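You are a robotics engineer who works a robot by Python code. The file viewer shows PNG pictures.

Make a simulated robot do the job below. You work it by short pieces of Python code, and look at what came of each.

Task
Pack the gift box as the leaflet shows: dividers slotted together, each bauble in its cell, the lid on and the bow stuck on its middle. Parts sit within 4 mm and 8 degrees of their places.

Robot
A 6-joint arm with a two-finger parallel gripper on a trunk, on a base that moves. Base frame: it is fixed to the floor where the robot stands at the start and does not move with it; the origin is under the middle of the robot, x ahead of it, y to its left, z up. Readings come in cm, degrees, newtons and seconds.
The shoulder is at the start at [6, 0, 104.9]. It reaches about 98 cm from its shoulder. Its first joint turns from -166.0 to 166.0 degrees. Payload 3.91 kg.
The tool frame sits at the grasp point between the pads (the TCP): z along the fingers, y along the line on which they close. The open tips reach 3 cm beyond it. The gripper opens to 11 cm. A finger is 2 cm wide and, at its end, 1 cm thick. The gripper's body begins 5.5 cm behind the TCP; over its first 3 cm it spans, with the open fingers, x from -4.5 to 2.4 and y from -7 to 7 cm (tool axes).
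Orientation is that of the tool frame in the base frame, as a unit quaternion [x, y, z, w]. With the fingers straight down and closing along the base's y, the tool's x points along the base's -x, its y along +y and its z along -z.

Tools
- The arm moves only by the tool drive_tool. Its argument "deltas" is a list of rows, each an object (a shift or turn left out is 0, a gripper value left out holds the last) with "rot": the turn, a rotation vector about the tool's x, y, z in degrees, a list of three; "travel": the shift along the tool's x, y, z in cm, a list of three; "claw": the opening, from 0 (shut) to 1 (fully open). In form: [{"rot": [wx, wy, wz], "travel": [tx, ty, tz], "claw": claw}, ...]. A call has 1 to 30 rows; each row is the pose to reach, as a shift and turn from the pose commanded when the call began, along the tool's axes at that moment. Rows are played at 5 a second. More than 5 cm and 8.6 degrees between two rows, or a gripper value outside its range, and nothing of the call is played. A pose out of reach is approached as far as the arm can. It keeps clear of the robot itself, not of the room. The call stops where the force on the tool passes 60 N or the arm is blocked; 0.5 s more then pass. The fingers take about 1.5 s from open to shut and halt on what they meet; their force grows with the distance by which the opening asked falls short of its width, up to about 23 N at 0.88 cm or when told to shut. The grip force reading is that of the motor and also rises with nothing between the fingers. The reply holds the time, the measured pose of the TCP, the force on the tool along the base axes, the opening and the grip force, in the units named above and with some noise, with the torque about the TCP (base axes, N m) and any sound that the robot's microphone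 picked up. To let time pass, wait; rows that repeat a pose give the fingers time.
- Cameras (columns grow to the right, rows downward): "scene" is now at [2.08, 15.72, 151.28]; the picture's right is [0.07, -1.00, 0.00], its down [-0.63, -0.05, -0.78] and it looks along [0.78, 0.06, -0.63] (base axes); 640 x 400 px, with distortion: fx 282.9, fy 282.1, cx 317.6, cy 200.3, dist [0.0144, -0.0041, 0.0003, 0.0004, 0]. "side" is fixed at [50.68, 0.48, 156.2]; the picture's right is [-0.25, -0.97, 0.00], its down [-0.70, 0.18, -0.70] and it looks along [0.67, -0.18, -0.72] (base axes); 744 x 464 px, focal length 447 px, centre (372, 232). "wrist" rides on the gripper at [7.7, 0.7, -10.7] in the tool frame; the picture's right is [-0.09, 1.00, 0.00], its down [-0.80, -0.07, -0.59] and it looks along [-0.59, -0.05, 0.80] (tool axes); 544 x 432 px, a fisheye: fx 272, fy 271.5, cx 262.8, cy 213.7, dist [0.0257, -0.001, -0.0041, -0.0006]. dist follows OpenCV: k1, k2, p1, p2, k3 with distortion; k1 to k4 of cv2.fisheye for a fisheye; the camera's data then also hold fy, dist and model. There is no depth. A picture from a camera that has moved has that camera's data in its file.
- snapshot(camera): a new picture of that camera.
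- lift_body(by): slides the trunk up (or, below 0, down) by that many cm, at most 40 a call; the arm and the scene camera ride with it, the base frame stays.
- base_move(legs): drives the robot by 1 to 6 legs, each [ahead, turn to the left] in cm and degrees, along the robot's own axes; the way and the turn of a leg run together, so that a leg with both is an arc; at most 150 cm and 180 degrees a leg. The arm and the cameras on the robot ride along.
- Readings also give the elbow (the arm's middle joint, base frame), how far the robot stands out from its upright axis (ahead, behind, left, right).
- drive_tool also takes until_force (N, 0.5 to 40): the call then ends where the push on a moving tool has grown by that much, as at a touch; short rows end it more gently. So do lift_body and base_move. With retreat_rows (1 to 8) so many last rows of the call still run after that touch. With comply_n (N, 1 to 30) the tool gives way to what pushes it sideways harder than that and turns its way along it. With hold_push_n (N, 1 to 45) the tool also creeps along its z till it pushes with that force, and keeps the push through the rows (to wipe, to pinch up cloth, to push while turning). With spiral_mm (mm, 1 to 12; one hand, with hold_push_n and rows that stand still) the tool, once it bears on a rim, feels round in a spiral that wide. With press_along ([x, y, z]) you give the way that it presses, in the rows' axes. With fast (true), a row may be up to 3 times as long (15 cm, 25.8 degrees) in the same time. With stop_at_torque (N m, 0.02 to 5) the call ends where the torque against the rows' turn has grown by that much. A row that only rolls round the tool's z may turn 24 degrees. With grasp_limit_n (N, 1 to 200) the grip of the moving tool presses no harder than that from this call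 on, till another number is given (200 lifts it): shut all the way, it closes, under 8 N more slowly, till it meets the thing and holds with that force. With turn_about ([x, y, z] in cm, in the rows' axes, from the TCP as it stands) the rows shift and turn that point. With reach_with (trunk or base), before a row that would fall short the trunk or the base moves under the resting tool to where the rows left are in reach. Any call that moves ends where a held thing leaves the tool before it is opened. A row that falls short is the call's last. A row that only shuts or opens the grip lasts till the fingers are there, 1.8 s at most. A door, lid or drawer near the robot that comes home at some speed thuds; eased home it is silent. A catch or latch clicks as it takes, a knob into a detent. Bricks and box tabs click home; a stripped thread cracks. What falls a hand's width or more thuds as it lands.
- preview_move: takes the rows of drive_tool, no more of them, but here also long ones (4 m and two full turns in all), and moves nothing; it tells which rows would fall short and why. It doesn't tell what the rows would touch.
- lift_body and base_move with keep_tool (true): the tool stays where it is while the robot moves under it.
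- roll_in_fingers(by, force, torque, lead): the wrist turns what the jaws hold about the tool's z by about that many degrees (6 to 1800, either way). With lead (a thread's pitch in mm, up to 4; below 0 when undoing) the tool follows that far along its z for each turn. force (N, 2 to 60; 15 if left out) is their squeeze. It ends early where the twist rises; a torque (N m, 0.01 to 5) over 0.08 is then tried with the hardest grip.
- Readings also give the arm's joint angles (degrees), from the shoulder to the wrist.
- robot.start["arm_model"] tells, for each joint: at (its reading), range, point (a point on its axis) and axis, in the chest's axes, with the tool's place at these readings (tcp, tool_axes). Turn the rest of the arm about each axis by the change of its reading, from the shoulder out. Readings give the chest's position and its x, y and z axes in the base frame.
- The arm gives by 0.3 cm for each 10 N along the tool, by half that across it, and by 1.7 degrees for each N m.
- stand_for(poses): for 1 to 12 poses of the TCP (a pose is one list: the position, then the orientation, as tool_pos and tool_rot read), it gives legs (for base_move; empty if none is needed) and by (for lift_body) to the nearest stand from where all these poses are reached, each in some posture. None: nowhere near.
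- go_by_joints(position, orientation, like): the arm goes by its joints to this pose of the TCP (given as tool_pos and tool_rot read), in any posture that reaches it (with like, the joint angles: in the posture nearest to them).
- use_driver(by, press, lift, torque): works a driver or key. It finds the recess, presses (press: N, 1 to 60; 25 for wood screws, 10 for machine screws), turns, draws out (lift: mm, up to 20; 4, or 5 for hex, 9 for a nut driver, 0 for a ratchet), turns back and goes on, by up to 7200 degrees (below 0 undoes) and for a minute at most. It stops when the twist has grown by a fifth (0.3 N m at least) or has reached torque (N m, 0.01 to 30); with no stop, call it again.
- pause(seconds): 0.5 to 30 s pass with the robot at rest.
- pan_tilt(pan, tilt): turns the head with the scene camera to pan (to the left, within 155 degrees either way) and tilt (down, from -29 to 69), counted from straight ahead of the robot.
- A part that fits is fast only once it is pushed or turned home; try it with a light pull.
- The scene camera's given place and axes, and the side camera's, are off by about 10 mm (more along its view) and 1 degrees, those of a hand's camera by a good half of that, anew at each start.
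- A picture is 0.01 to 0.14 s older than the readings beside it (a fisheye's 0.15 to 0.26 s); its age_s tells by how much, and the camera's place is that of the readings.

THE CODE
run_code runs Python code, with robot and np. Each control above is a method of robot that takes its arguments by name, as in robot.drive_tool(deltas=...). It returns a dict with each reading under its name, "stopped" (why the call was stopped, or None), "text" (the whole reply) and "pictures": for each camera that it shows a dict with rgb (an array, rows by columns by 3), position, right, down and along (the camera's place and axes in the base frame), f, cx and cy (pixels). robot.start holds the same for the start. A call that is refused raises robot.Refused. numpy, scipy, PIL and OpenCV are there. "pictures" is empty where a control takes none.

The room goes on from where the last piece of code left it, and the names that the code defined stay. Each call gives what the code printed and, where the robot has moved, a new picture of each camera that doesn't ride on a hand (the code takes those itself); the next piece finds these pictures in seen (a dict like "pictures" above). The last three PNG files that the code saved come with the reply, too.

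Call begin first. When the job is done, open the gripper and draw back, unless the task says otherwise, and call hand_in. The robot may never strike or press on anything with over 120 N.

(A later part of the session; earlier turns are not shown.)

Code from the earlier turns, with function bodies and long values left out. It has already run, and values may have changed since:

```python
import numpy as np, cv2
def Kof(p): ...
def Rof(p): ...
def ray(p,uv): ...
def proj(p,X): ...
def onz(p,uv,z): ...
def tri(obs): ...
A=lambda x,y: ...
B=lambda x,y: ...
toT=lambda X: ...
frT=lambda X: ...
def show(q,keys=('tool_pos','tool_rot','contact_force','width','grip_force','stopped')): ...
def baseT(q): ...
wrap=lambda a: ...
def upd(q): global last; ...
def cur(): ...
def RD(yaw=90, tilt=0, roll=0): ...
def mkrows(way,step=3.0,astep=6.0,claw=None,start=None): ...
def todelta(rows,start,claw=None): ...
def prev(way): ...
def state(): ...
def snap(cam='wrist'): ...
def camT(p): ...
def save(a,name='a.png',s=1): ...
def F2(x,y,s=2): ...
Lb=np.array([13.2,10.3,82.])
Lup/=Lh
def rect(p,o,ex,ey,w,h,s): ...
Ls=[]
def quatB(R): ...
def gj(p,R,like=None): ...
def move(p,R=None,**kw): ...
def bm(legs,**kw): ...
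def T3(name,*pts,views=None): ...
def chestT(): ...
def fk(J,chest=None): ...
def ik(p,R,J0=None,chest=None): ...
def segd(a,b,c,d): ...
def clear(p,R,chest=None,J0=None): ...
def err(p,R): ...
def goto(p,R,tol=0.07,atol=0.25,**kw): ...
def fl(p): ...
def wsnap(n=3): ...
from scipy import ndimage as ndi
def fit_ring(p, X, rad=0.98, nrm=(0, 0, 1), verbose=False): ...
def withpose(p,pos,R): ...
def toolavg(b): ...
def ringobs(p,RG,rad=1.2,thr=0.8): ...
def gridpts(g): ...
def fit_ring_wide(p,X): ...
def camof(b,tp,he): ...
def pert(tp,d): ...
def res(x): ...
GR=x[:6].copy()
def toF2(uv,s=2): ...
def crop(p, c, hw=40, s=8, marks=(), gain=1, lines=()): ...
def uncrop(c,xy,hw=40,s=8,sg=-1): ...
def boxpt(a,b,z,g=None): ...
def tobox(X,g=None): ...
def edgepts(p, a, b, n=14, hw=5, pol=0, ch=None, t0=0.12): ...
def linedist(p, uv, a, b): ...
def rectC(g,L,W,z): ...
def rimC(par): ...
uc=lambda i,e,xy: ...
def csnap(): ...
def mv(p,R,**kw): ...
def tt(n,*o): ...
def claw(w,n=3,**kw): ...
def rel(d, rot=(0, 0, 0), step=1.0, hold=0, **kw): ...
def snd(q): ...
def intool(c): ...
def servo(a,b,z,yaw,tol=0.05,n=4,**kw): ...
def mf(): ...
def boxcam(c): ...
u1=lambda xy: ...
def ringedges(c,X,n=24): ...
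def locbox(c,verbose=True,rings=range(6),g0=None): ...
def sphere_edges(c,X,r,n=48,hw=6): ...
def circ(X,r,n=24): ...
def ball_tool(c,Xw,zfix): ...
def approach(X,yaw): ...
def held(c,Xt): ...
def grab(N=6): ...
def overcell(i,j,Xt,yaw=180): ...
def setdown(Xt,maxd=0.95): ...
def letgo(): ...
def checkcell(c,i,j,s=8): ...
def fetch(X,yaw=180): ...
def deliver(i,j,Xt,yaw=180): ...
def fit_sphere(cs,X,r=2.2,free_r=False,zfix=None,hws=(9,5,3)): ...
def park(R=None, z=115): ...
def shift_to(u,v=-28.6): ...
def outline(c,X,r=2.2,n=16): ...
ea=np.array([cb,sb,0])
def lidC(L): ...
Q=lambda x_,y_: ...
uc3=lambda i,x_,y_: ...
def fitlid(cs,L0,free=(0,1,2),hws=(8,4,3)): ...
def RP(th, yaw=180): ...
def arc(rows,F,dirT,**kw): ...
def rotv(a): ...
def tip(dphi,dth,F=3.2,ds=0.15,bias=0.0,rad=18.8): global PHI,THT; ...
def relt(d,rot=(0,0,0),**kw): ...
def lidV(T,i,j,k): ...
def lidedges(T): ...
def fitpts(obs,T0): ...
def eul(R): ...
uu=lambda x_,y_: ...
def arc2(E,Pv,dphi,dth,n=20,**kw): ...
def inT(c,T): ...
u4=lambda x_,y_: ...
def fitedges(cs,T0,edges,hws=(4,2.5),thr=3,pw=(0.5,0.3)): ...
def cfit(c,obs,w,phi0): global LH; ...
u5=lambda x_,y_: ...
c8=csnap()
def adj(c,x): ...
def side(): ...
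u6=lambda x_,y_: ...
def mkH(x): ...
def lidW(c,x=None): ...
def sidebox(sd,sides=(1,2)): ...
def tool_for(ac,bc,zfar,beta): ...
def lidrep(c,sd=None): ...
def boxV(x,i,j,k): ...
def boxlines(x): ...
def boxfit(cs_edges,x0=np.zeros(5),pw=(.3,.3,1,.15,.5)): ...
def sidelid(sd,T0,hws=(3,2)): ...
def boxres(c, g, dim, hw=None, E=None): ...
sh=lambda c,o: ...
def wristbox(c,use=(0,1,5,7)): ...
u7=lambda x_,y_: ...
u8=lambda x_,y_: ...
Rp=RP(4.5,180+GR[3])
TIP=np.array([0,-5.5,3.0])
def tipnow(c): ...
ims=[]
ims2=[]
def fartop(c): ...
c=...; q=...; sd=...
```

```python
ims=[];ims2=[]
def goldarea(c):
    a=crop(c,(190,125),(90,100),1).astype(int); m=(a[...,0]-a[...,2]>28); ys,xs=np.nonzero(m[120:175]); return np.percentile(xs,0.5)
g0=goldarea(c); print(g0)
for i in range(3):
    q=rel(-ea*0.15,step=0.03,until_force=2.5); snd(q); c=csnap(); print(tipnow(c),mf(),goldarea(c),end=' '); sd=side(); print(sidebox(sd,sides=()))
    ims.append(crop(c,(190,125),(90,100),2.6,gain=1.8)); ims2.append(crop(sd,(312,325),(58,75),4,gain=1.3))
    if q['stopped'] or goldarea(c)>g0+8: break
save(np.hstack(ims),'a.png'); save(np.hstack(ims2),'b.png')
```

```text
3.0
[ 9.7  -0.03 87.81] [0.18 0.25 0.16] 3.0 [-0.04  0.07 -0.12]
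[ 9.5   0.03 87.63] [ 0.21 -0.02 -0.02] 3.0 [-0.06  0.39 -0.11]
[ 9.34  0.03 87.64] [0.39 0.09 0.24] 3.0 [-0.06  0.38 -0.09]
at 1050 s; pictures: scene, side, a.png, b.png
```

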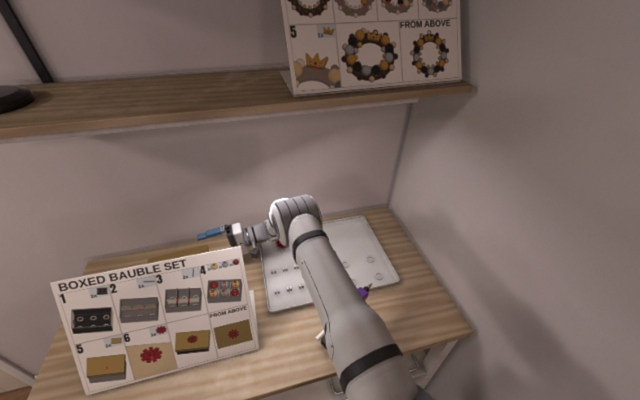

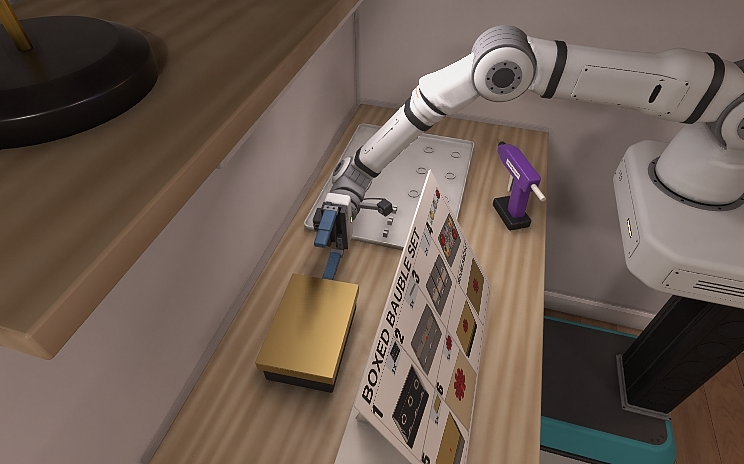

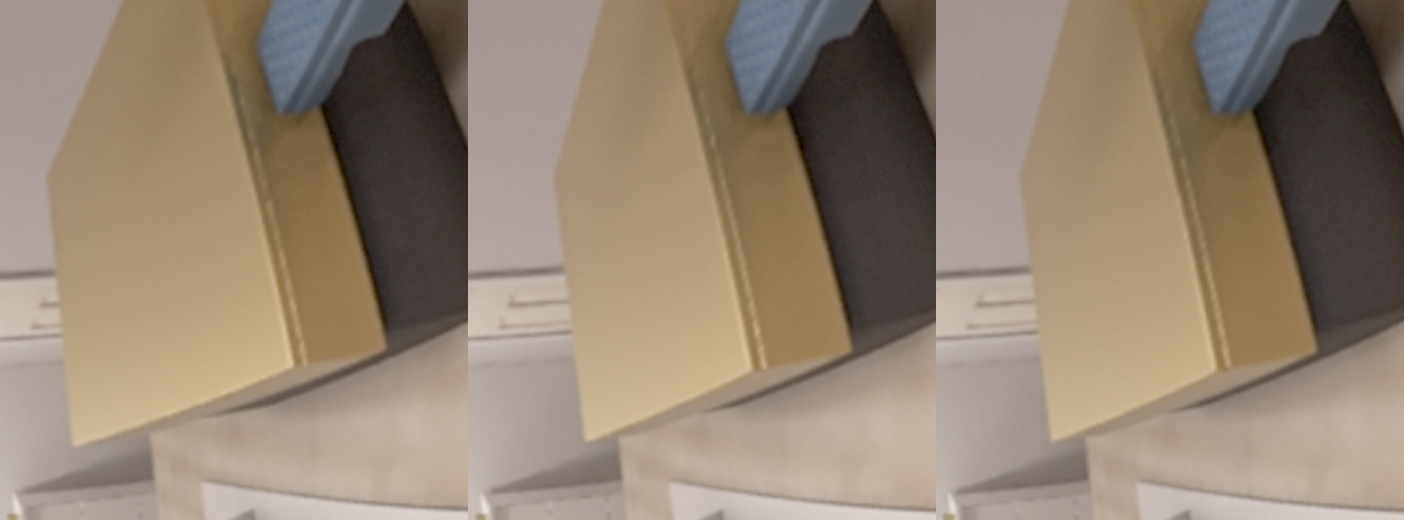

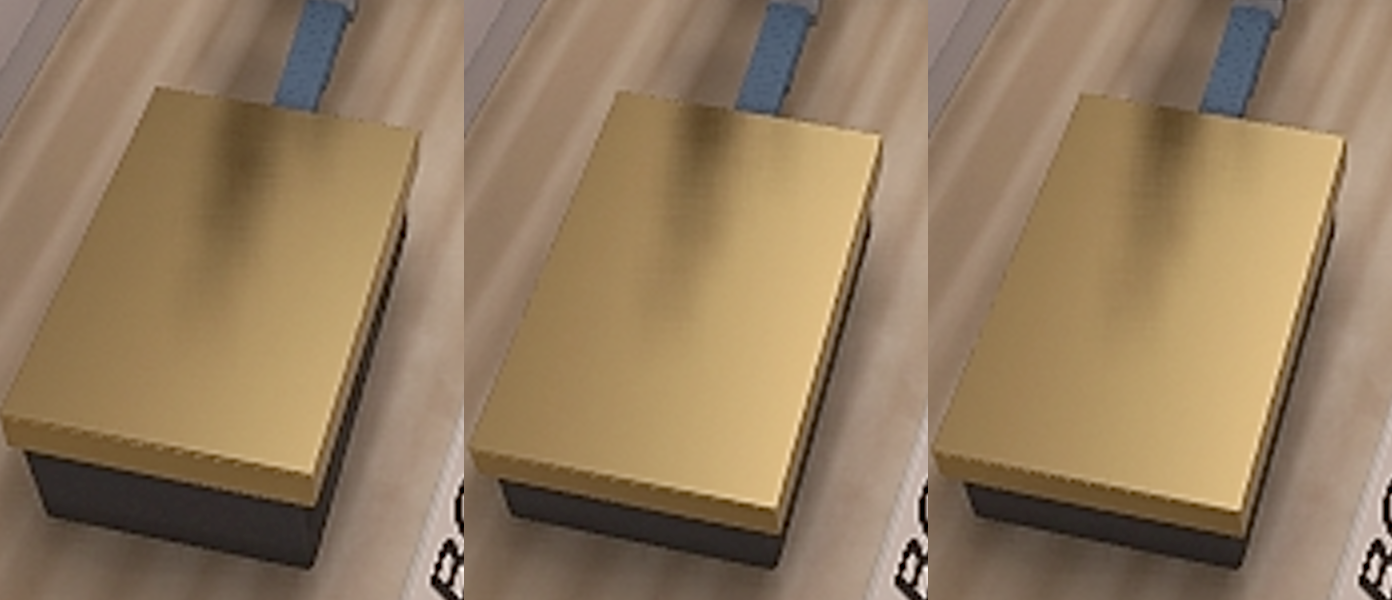

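```python
rel(ea*3,step=0.6); rel([3,0,6],step=1.5)
print(prev([([60,42,100],RP(45)),([56,42,100],RD(90))]))
mv([56,42,100],RD(90),via=[([60,42,100],RP(45))],astep=5); state()
LB=[]
for p,y in ((boxpt(3,1,99),184),(boxpt(5,1,97),135),(boxpt(3,1.5,98),94),(boxpt(5,0,97),20)):
    clear(p,RD(y))
```

```text
every row is in reach
T [ 56.06  42.19 100.02] z [ 0.  0. -1.] y [-1. -0. -0.] F [-0.37  0.25 -0.2 ] w 11.0 0.1 J [-15.7, 54.3, 0.0, 69.8, -0.1, 56.0, 15.7] elb [ 65.14  10.56 138.29]
[36.78 41.31 99.  ] J [-30.  68.   0.  43.   0.  69. -63.] err 0.0 leaf: fore 16.7 hand 15.7 elbow [ 55.  10. 129.] wrist [ 37.  41. 120.]
[38.78 41.45 97.  ] J [-29.  67.   0.  48.   0.  65. -16.] err 0.0 leaf: fore 15.6 hand 15.9 elbow [ 56.  11. 130.] wrist [ 39.  41. 118.]
[36.75 41.81 98.  ] J [-30.  70.   0.  41.   0.  69.  27.] err 0.0 leaf: fore 15.9 hand 16.2 elbow [ 55.  11. 128.] wrist [ 37.  42. 119.]
[38.85 40.45 97.  ] J [-29.  65.   0.  52.   0.  63. 100.] err 0.0 leaf: fore 15.5 hand 14.9 elbow [ 56.  10. 131.] wrist [ 39.  40. 118.]
at 1057 s; pictures: scene, side
```

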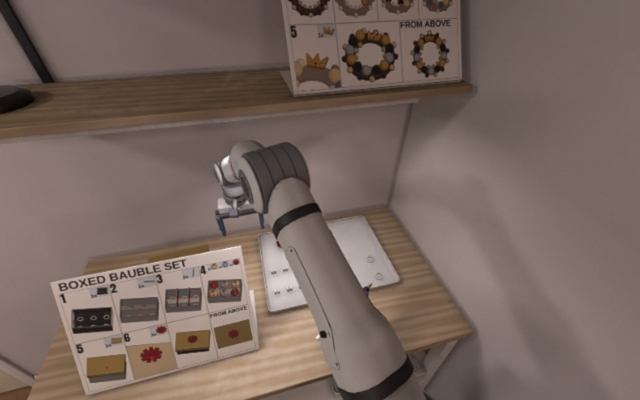

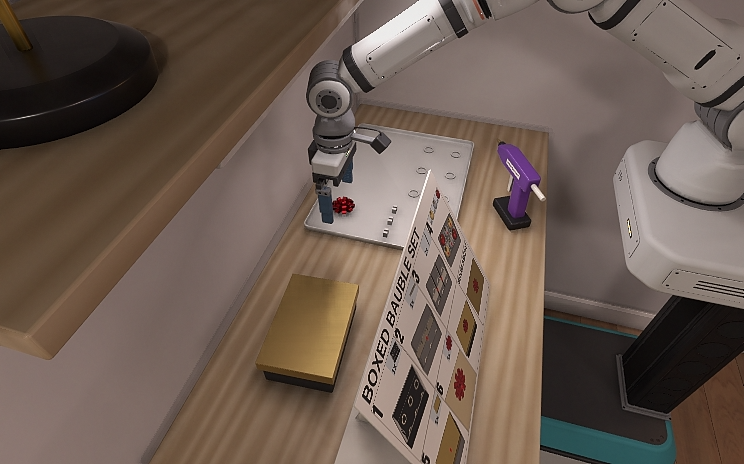

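```python
park(RD(90)); shift_to(53); state()
mv([70,14,112],RD(90)); mv([68,42,103],RD(90),via=[([70,30,107],RD(90))]); mv([45,42,100],RD(90))
LB=[]
for p,y in ((boxpt(0,4,99),94),(boxpt(-3,0,98),184),(boxpt(0,1,101),135),(boxpt(3,0,98),4)):
    if y==4: mv(boxpt(0,2,100),RD(94))
    mv(p,RD(y)); LB.append(csnap())
LT=fitlid(LB,[GR[0],GR[1],GR[3],18.79,12.93,88.8],free=(0,1,2,3,4,5))
print(tobox(np.r_[LT[:2],LT[5]]),LT[2]-GR[3])
C=lidC(LT)
save(np.vstack([np.hstack([crop(c,(265,130),(160,125),2.2,lines=[(C[k],C[(k+1)%4]) for k in range(4)]) for c in LB[i:i+2]]) for i in(0,2)]),'a.png')
```

```text
base [ 74.99 -37.25 180.7 ] 
base [ 51.85 -37.39  89.  ] 
base [ 52.53 -28.62  88.5 ] 
T [ 53.47  13.07 115.13] z [ 0.  0. -1.] y [-1.    0.03 -0.  ] F [-0.61  0.46  0.2 ] w 11.0 0.1 J [-0.1, 2.7, 0.0, 129.5, -0.2, 47.6, 0.2] elb [ 52.63 -16.98 157.69]
lid [33.75 40.06  4.19 18.79 12.84 88.85] 0.14 124
[-0.11 -0.02 88.85] 0.08101296472473418
at 1104 s; pictures: scene, side, a.png
```

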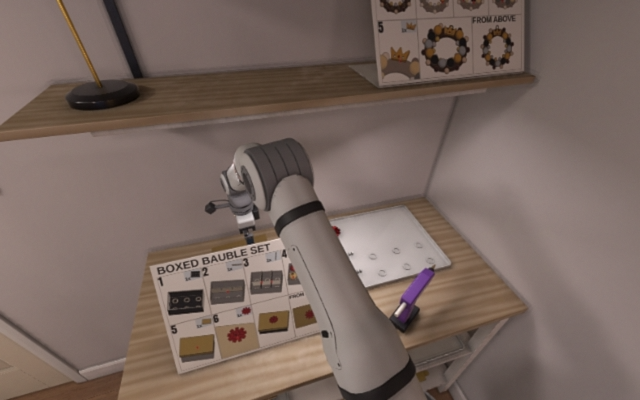

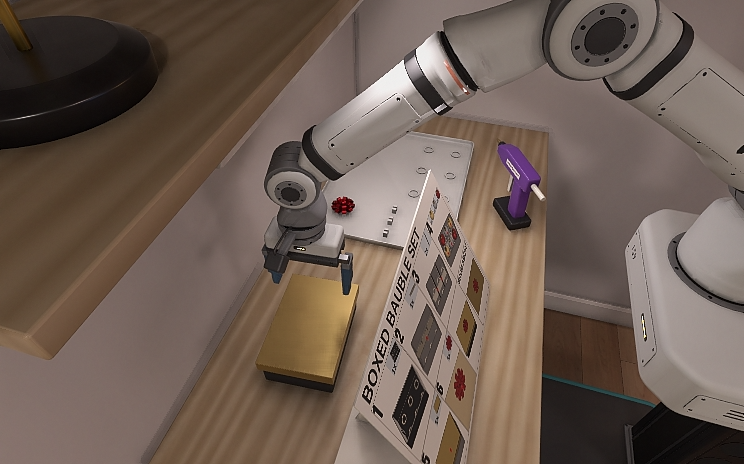

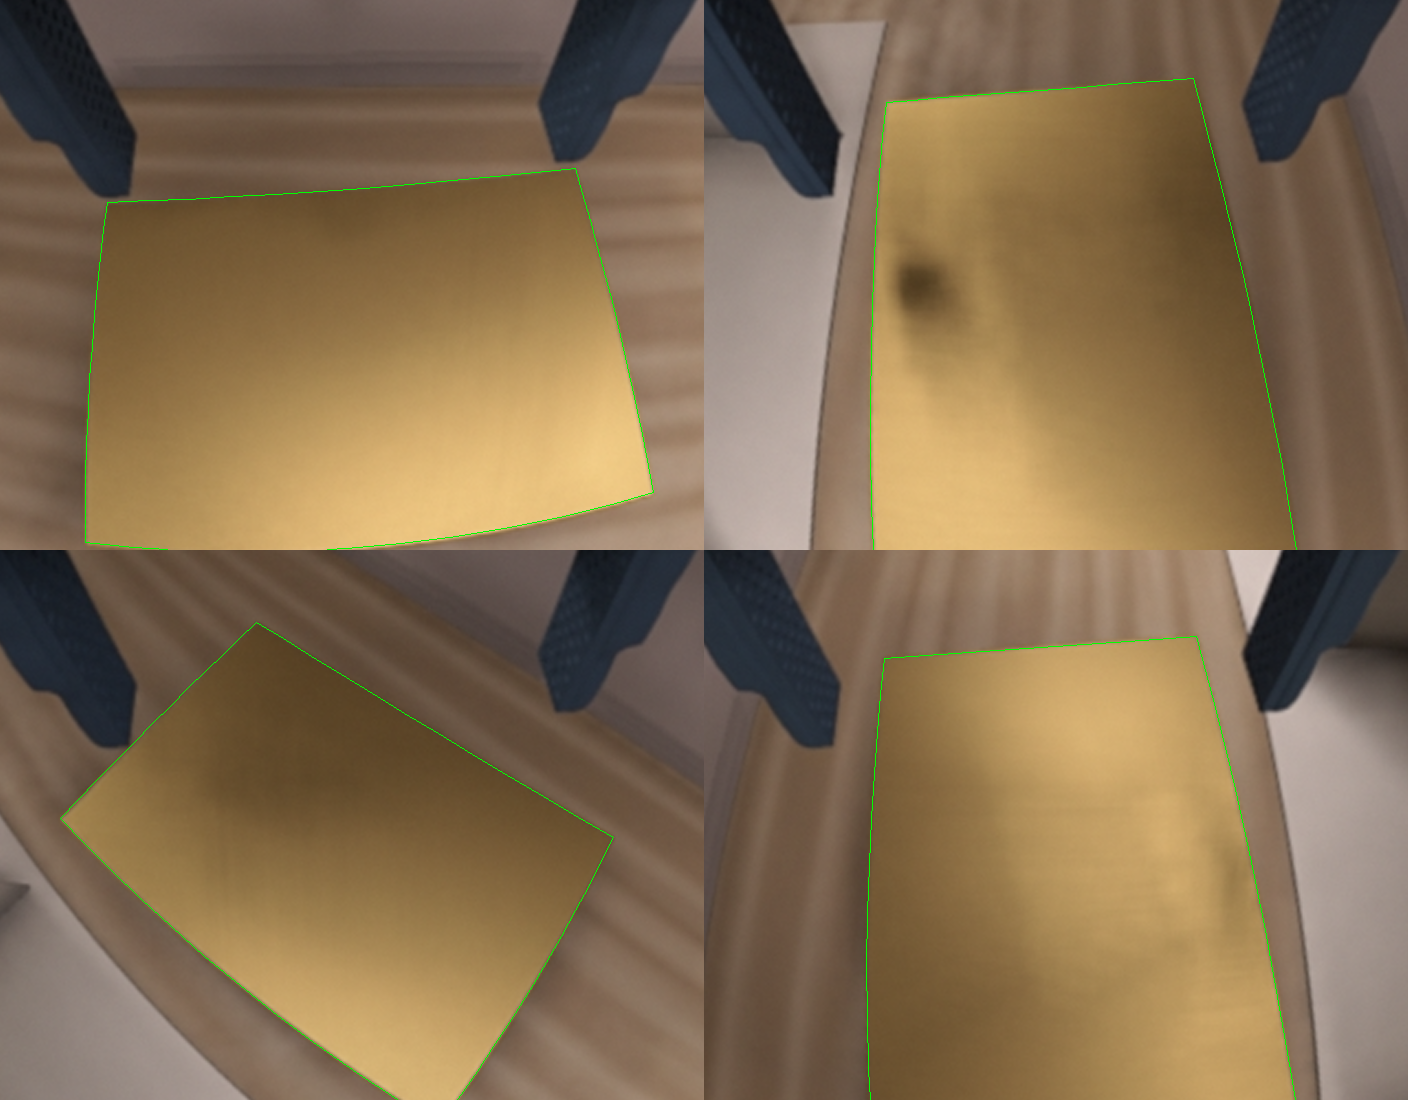

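```python
gl=np.r_[LT[:2],0,LT[2]]
claw(0,n=4,grasp_limit_n=200)
Rv=RD(LT[2]+180); mv(boxpt(0,2,97,gl),RD(94)); mv(boxpt(0,0,95,gl),Rv)
for a,b,F in((0,0,14),(-7,4,8),(-7,-3.5,8),(7,-3.5,8),(7,4,8)):
    mv(boxpt(a,b,92.5,gl),Rv,step=2)
    q=upd(robot.drive_tool(deltas=[{'travel':[0,0,0.07*i]} for i in range(1,20)],until_force=2.5)); snd(q)
    z0=csnap()['tool'][0][2]-3
    q=upd(robot.drive_tool(deltas=[{'travel':[0,0,0]}]*12,hold_push_n=F)); snd(q)
    print((a,b),'touch',round(z0,2),'pressed',round(csnap()['tool'][0][2]-3,2),mf())
    rel([0,0,1.5],step=0.5)
rel([0,0,5],step=2); claw(8)
```

```text
(0, 0) touch 88.97 pressed 88.82 [ 0.43 -1.34 12.76]
(-7, 4) touch 88.92 pressed 88.81 [ 0.38 -0.54  7.39]
(-7, -3.5) touch 88.89 pressed 88.86 [-1.11 -0.41  8.52]
(7, -3.5) touch 88.85 pressed 88.82 [ 0.07 -1.38  9.09]
(7, 4) touch 88.9 pressed 88.79 [ 0.19 -1.21  8.03]
at 1166 s; pictures: scene, side
```

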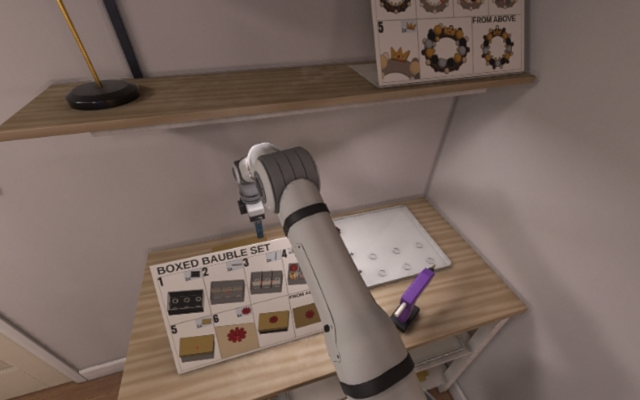

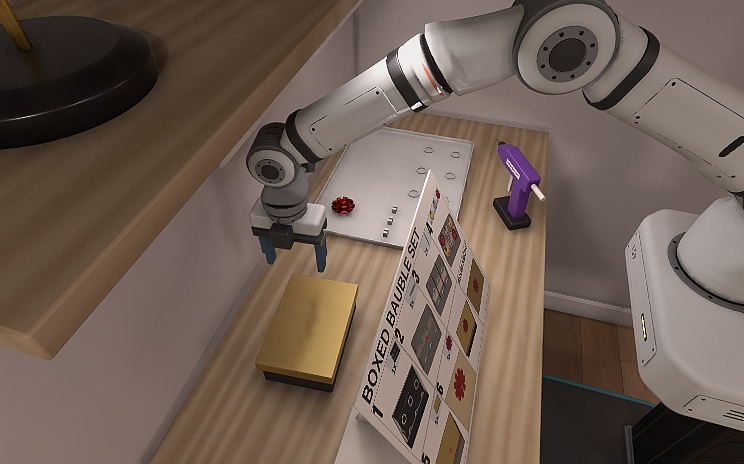

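```python
BW=[]; Xb=np.array([69.3,45.9,83.3])
for p,R in (([62,45.9,91],RD(180)),([69,45.9,90.5],RD(180)),([69.3,46,90.5],RD(90)),([74,46,91],RD(20))):
    if p[0]==62: mv([50,43,98],RD(180))
    mv(p,R,via=[([p[0],p[1],max(93,p[2])],R)]); BW.append(csnap())
ims=[]
for c in BW:
    im=rect(c,Xb+[-4,4,0],[1,0,0],[0,-1,0],8,8,60); ims.append((255*(im/255.)**(1/1.6)).astype(np.uint8))
save(np.vstack([np.hstack(ims[:2]),np.hstack(ims[2:])]),'a.png')
save(np.hstack([crop(c,proj(c,Xb),45,7,gain=1.7) for c in (BW[0],c8)]),'b.png')
o=Lb+Lup*16; o[0]=45-11.5
print([c['position'] for c in BW])
```

```text
[array([ 69.94,  45.74, 101.25]), array([ 77.02,  45.51, 100.97]), array([ 69.15,  37.94, 101.02]), array([ 66.28,  43.44, 101.35])]
at 1182 s; pictures: scene, side, a.png, b.png
```

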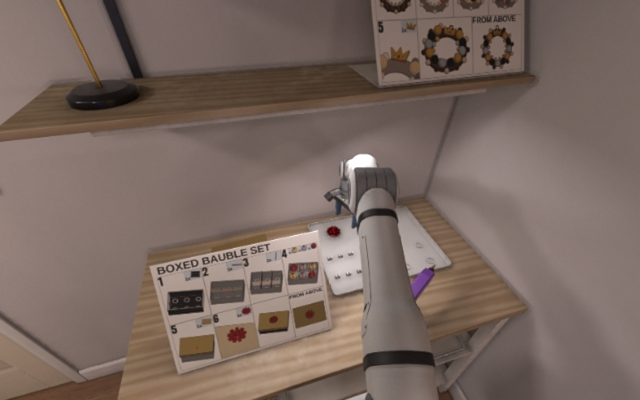

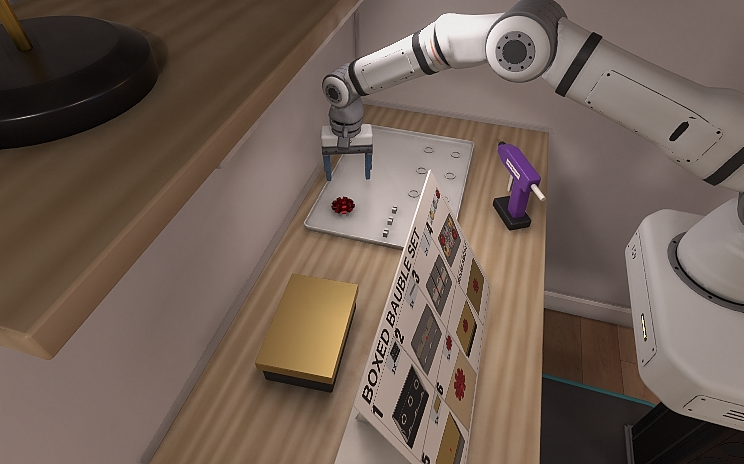

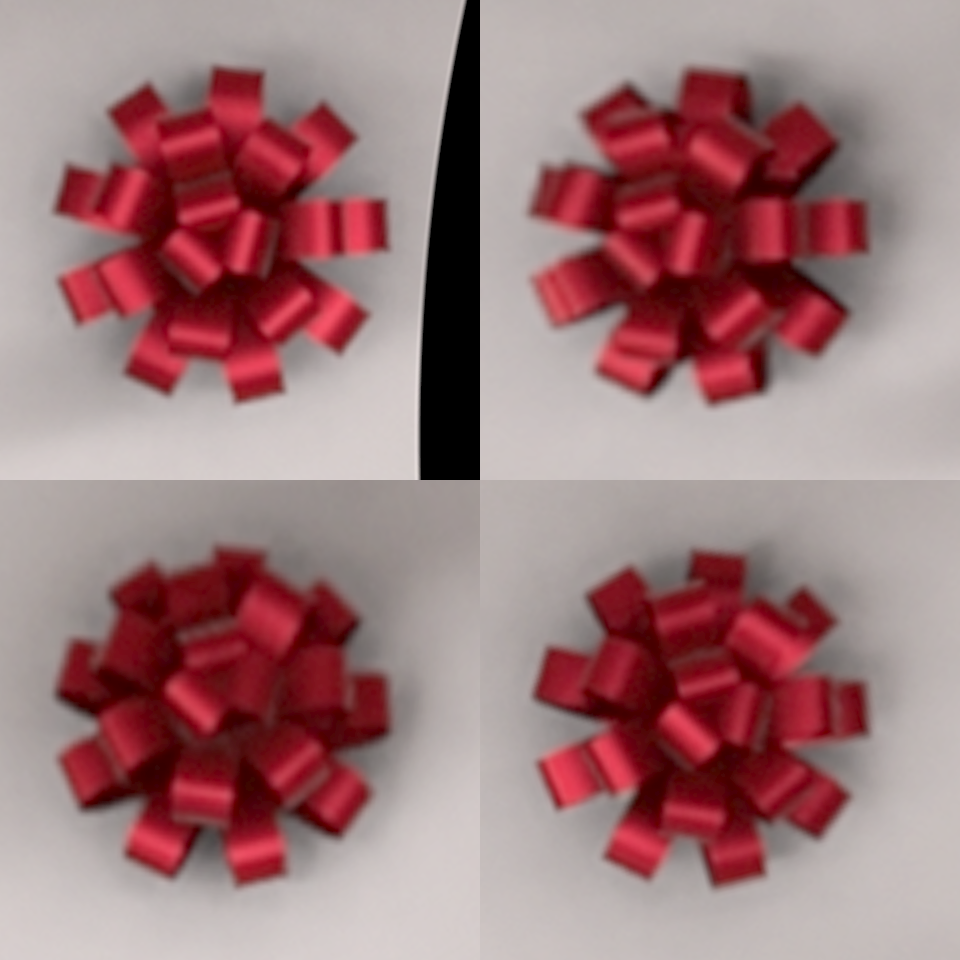

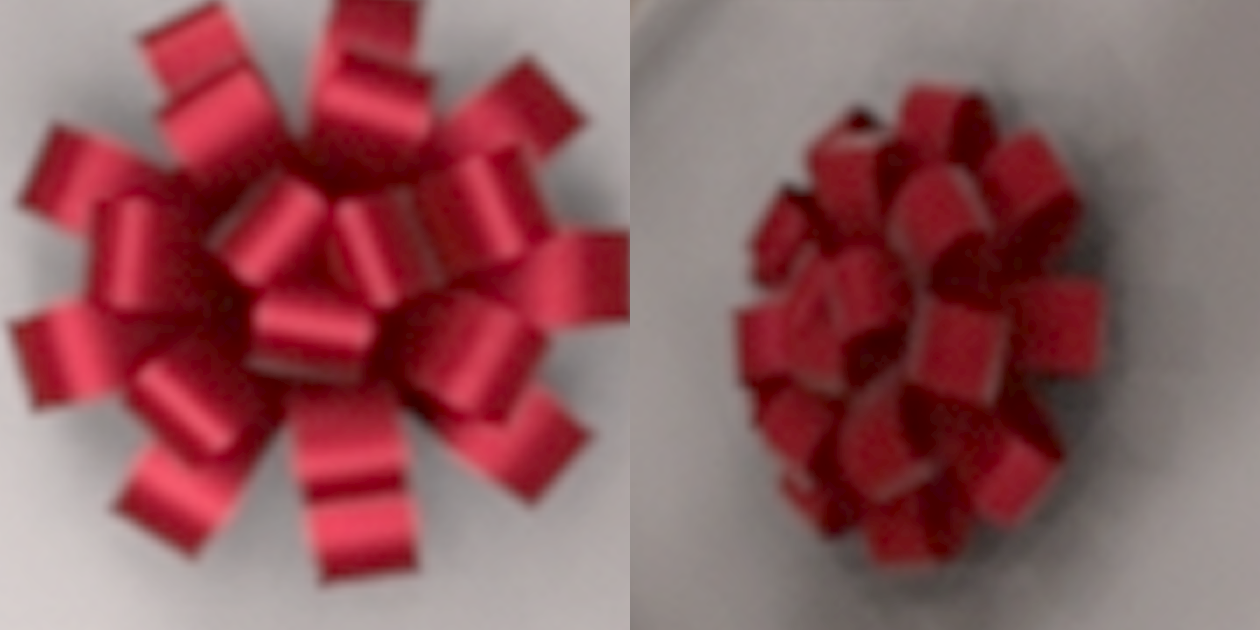

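```python
def enh(im,lo,hi): return np.clip((im[...,0].astype(float)-lo)/(hi-lo)*255,0,255).astype(np.uint8)
o=Lb+Lup*16; o[0]=33.5
ctr=o+np.array([815/50,0,0])-Lup*448/50
i1=rect(Ls[3],ctr+[-2,0,0]+Lup*2,[1,0,0],-Lup,4,4,150)
o=Lb+Lup*16; o[0]=22; ctr=o+np.array([(1050-700)/50,0,0])-Lup*450/50
i2=rect(Ls[4],ctr+[-3,0,0]+Lup*3,[1,0,0],-Lup,6,6,100)
ctr=o+np.array([(1230-700)/50,0,0])-Lup*140/50
i3=rect(Ls[4],ctr+[-1.5,0,0]+Lup*1.5,[1,0,0],-Lup,3,3,200)
print(np.percentile(i1[200:400,200:400,0],[1,99]),np.percentile(i2[200:400,200:400,0],[1,99]))
save(np.hstack([enh(i1,*np.percentile(i1[200:400,200:400,0],[0.5,99.9])),enh(i2,*np.percentile(i2[200:400,200:400,0],[0.5,97]))]),'a.png')
```

```text
[65. 99.] [ 60. 138.]
at 1182 s; pictures: a.png
```

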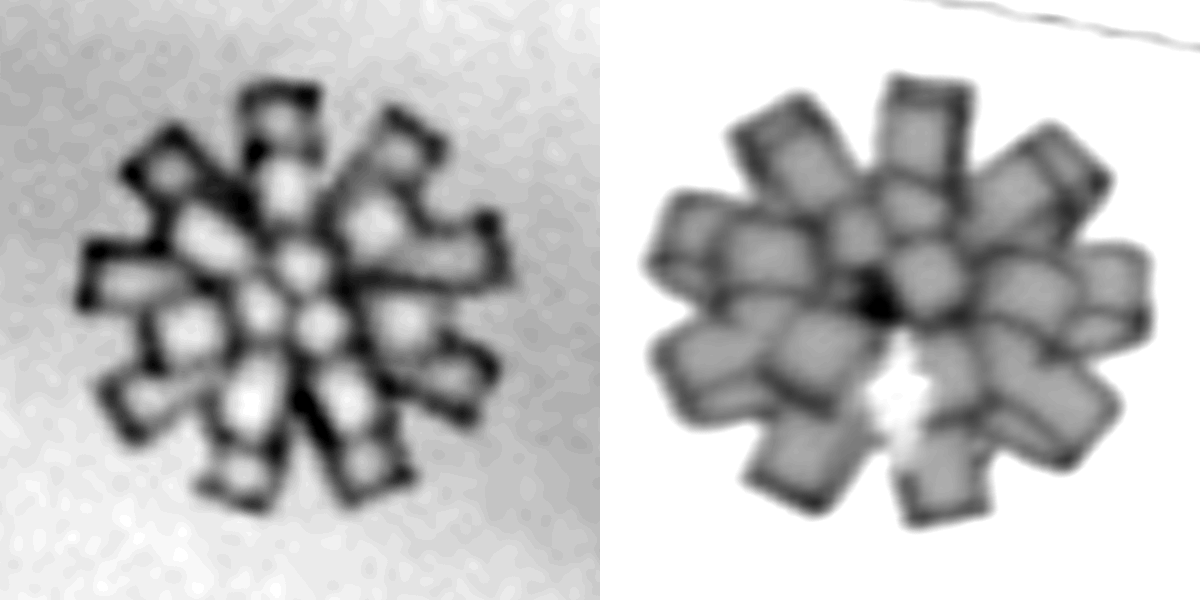

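```python
def bowfit(c,X,z):
    # match the nine outer loop tips in a level plane at height z; returns centre and phase
    s=40;im=rect(c,np.r_[X[:2],z]+[-4,4,0],[1,0,0],[0,-1,0],8,8,s).astype(np.float32)
    red=np.clip((im[...,0]-im[...,1])/(im.sum(2)/3+8)/0.9,0,1)
    def sc(x):
        t=0
        for r_,w in((2.55,1),(3.05,-1)):
            for dl in(-.25,0,.25):
                a=np.radians(x[2]+40*np.arange(9));P=np.c_[x[0]+r_*np.cos(a)-dl*np.sin(a),x[1]+r_*np.sin(a)+dl*np.cos(a)]
                t+=w*ndi.map_coordinates(g,[(4-P[:,1])*s,(4+P[:,0])*s],order=1).sum()
        for dl in(-.75,.75):
            P=np.c_[x[0]+2.55*np.cos(a)-dl*np.sin(a),x[1]+2.55*np.sin(a)+dl*np.cos(a)]
            t-=ndi.map_coordinates(g,[(4-P[:,1])*s,(4+P[:,0])*s],order=1).sum()
        return -t
    g=ndi.gaussian_filter(red,0.17*s)
    from scipy.optimize import minimize
    best=min((minimize(sc,[0,0,a0],method='Nelder-Mead',options=dict(initial_simplex=[[0,0,a0],[.2,0,a0],[0,.2,a0],[0,0,a0+5]])) for a0 in(0,13,27)),key=lambda r:r.fun)
    return np.array([X[0]+best.x[0],X[1]+best.x[1]]),best.x[2]%40,-best.fun
for z in(83.0,83.3,83.6): print(z,[bowfit(c,[68.97,45.95],z)[:2] for c in BW])
Xb=np.array([68.98,45.95,83.3]); Rb=RD(93.6)
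claw(7.5); mv([Xb[0],Xb[1],89],Rb,via=[([71,46,92],RD(60))]); c=csnap(); ctr,ph,_=bowfit(c,Xb,83.3); d=ctr-c['tool'][0][:2]; print(ctr,ph,d)
q=rel([d[0],d[1],0]); q=rel([0,0,85.65-c['tool'][0][2]],step=0.4,until_force=2.5)
c=csnap(); ctr,ph,_=bowfit(c,Xb,83.3); print(c['tool'][0],ctr,ph)
save(crop(c,(265,165),(100,75),5,gain=1.4),'a.png')
```

```text
83.0 [(array([68.95, 45.99]), np.float64(3.683488121327869)), (array([68.79, 45.97]), np.float64(3.397272881565648)), (array([69.  , 46.14]), np.float64(3.6338256844155623)), (array([69.02, 45.97]), np.float64(3.5995432480485903))]
83.3 [(array([68.97, 45.99]), np.float64(3.673486145551827)), (array([68.93, 45.97]), np.float64(3.417035989835458)), (array([69.  , 45.99]), np.float64(3.531533816456516)), (array([68.97, 45.93]), np.float64(3.6701570830948285))]
83.6 [(array([68.98, 45.99]), np.float64(3.6850194837403336)), (array([69.06, 45.96]), np.float64(3.349045318020722)), (array([69.01, 45.86]), np.float64(3.6105566971498533)), (array([68.93, 45.89]), np.float64(3.645694537725724))]
[68.94 46.  ] 3.4605972911731793 [0.07 0.09]
[68.96 46.03 85.43] [68.94 45.92] 3.55287706523064
at 1190 s; pictures: scene, side, a.png
```

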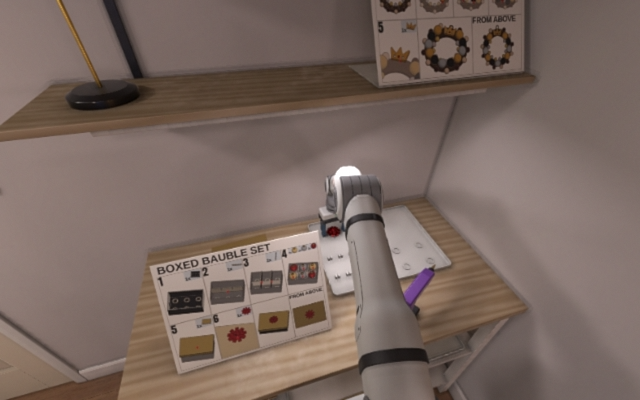

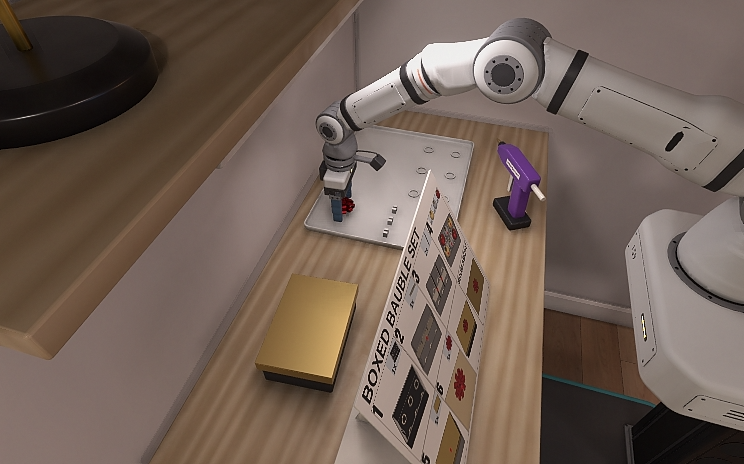

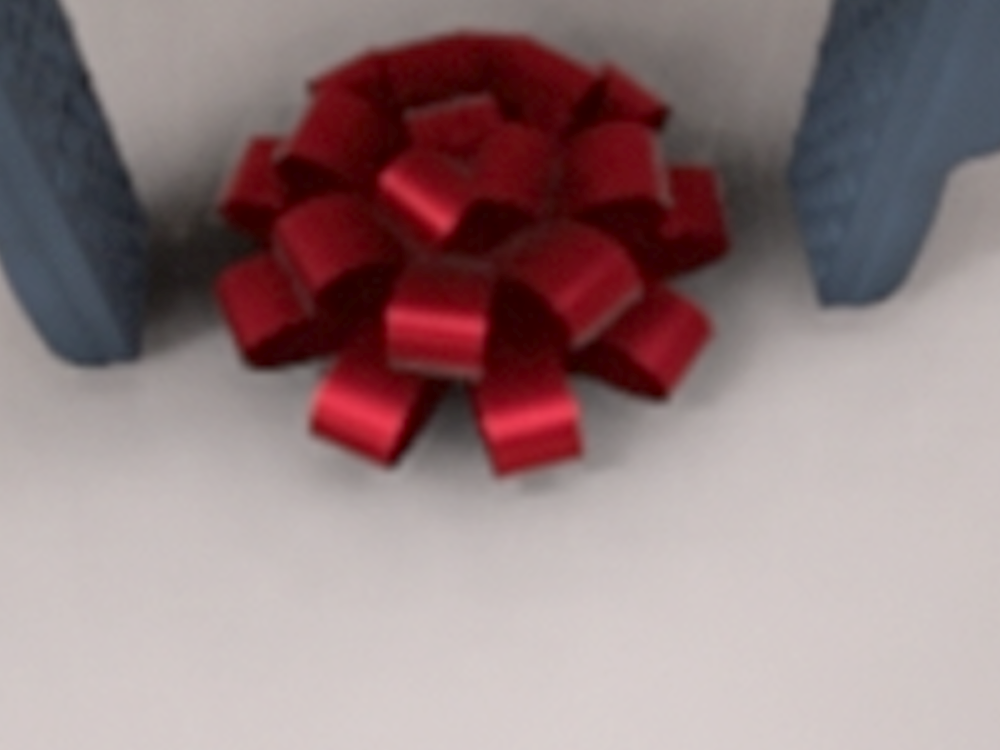

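```python
state()
print(cur())
c=csnap()
from PIL import Image
Image.fromarray(c['rgb']).resize((1088,864),Image.LANCZOS).save('/tmp/w0.png')
import inspect
```

```text
T [68.89 46.06 85.49] z [ 0.  0. -1.] y [-1.   -0.06 -0.  ] F [ 0.46 -0.2  -0.3 ] w 7.49 0.1 J [12.0, 72.9, 0.0, 55.4, 0.0, 51.6, -16.8] elb [ 61.58  15.3  126.1 ]
(array([68.89, 46.06, 85.49]), array([[ 0.06, -1.  ,  0.  ],
       [-1.  , -0.06,  0.  ],
       [-0.  , -0.  , -1.  ]]))
at 1191 s; pictures: scene, side, w0.png
```

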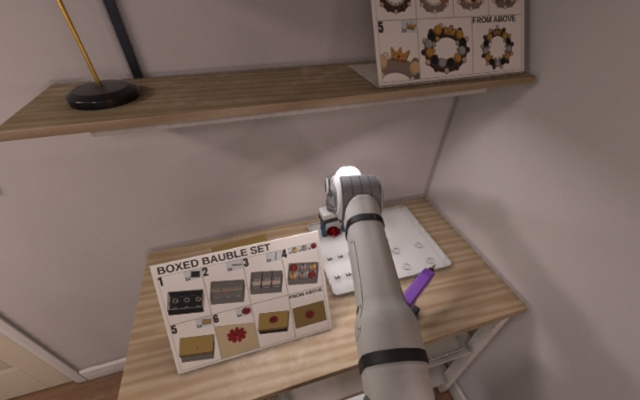

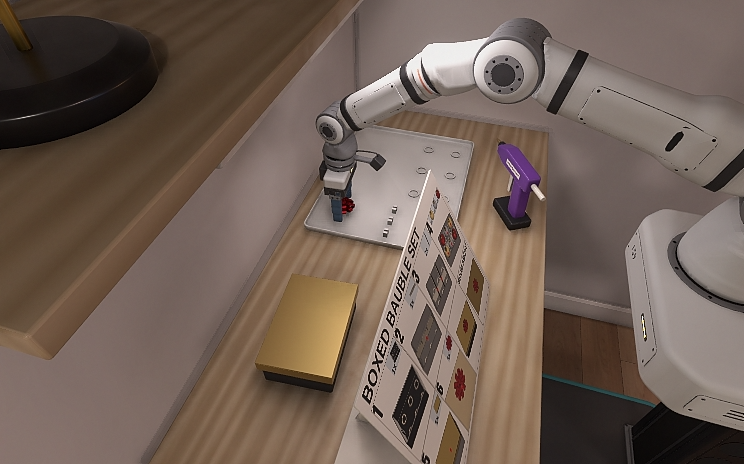

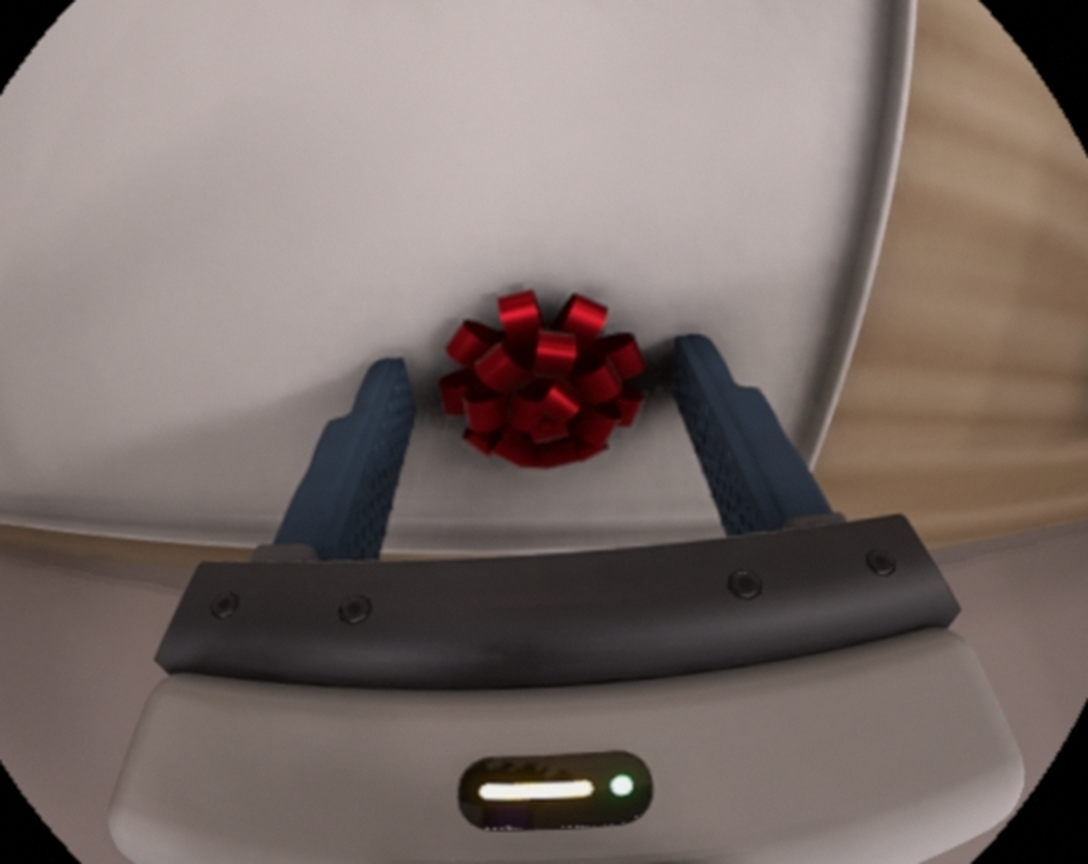

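```python
print(bowfit(c,[68.97,45.96],83.3))
rel([0,0,0.2],hold=1); state()
claw(6.3,n=3); state()
q=claw(0,n=10,grasp_limit_n=5); state(); snd(q)
print(mf())
c=csnap()
Image.fromarray(c['rgb']).resize((1088,864),Image.LANCZOS).save('/tmp/w0.png')
print(bowfit(c,[68.97,45.96],83.3))
```

```text
(array([68.94, 45.92]), np.float64(3.570348622725591), np.float64(12.339228630065918))
T [68.98 45.96 85.8 ] z [ 0.  0. -1.] y [-1.   -0.06 -0.  ] F [-0.02 -0.36 -0.3 ] w 7.49 0.0 J [12.0, 72.7, 0.0, 55.5, 0.0, 51.7, -16.8] elb [ 61.9   15.46 126.13]
T [68.98 45.98 85.75] z [ 0.  0. -1.] y [-1.   -0.06 -0.  ] F [ 0.4   0.11 -0.2 ] w 6.33 0.0 J [12.0, 72.8, 0.0, 55.4, 0.0, 51.8, -16.8] elb [ 61.9   15.46 126.13]
T [68.96 45.94 85.79] z [ 0. -0. -1.] y [-1.   -0.06 -0.  ] F [0.27 0.73 0.4 ] w 5.53 4.6 J [12.0, 72.7, 0.0, 55.5, -0.1, 51.7, -16.8] elb [ 61.9   15.46 126.13]
[-0.25 -0.47  0.24]
(array([68.9 , 45.91]), np.float64(3.4276108104970286), np.float64(13.404862403869629))
at 1197 s; pictures: scene, side, w0.png
```

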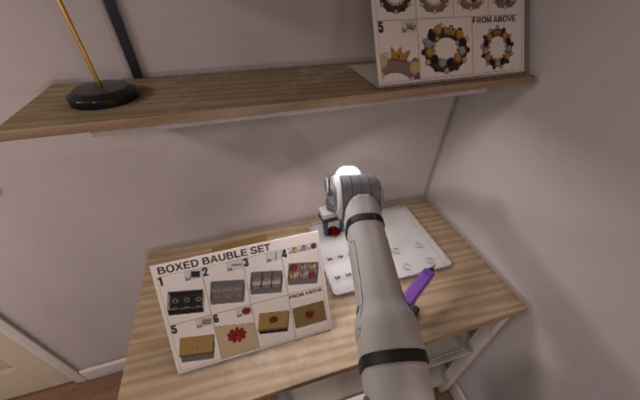

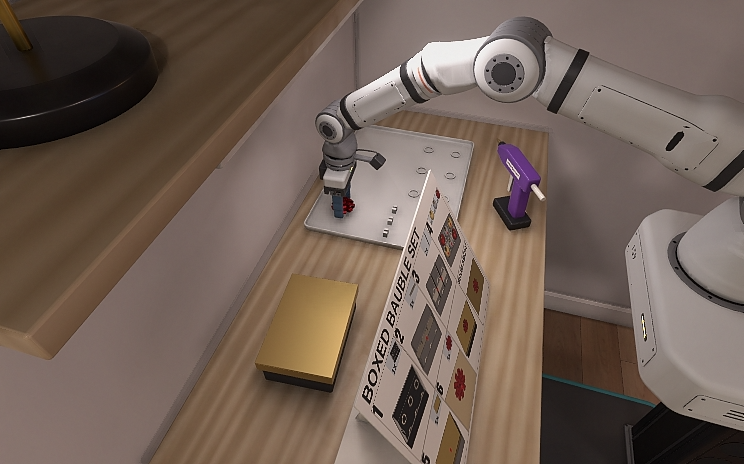

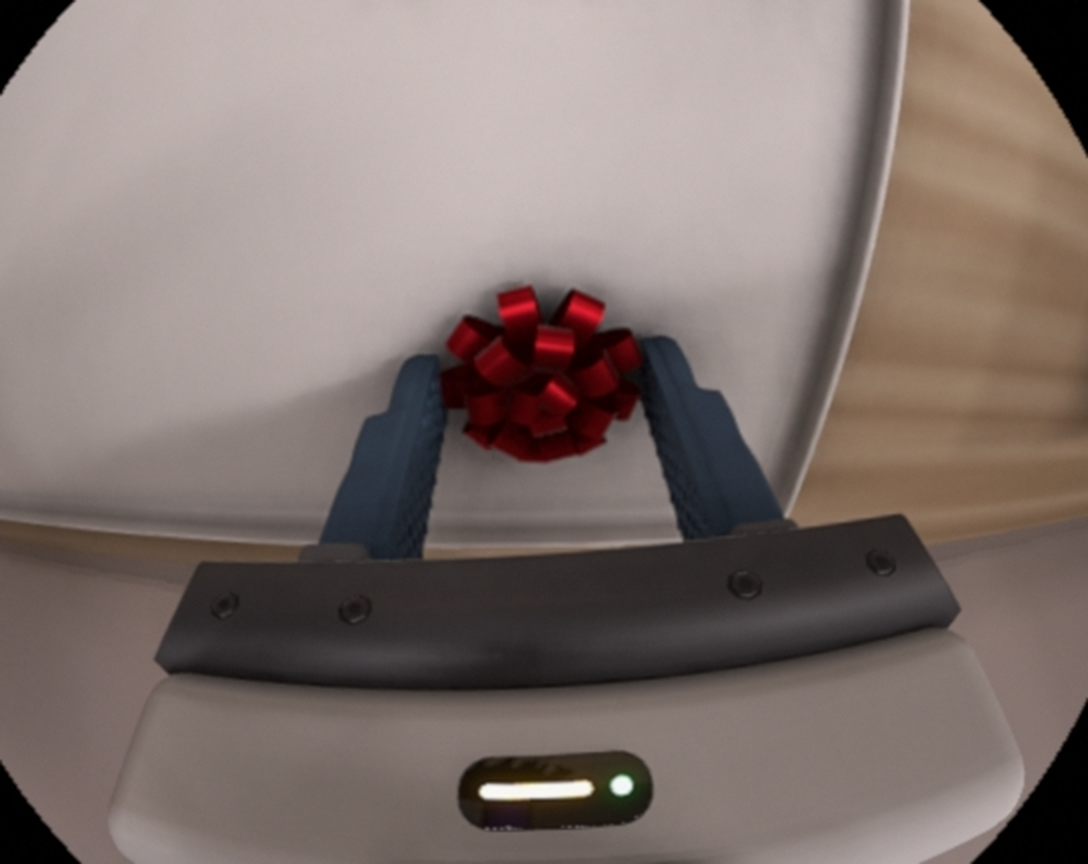

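```python
cb0=c
q=rel([0,0,1.0],step=0.25,hold=1); state(); snd(q); print(mf())
q=rel([0,0,3.0],step=0.6,hold=1); state(); snd(q)
c=csnap()
a=crop(cb0,[272,185],hw=70,s=4); b=crop(c,[272,185],hw=70,s=4)
Image.fromarray(np.hstack([a,b])).save('/tmp/w0.png')
print(bowfit(c,[68.97,45.96],87.3))
```

```text
T [68.98 46.2  86.8 ] z [ 0. -0. -1.] y [-1.   -0.06 -0.  ] F [ 0.46 -0.2  -0.3 ] w 5.53 4.2 J [12.0, 71.6, 0.0, 56.1, -0.1, 52.2, -16.8] elb [ 61.23  15.24 126.77]
[ 0.22  0.09 -0.24]
T [68.98 46.11 89.73] z [ 0. -0. -1.] y [-1.   -0.06 -0.  ] F [-0.1   0.17 -1.  ] w 5.53 5.2 J [12.1, 68.6, 0.0, 57.5, -0.1, 53.8, -16.9] elb [ 61.5   14.69 129.2 ]
(array([69.03, 45.99]), np.float64(3.5115386730070877), np.float64(14.161113739013672))
at 1201 s; pictures: scene, side, w0.png
```

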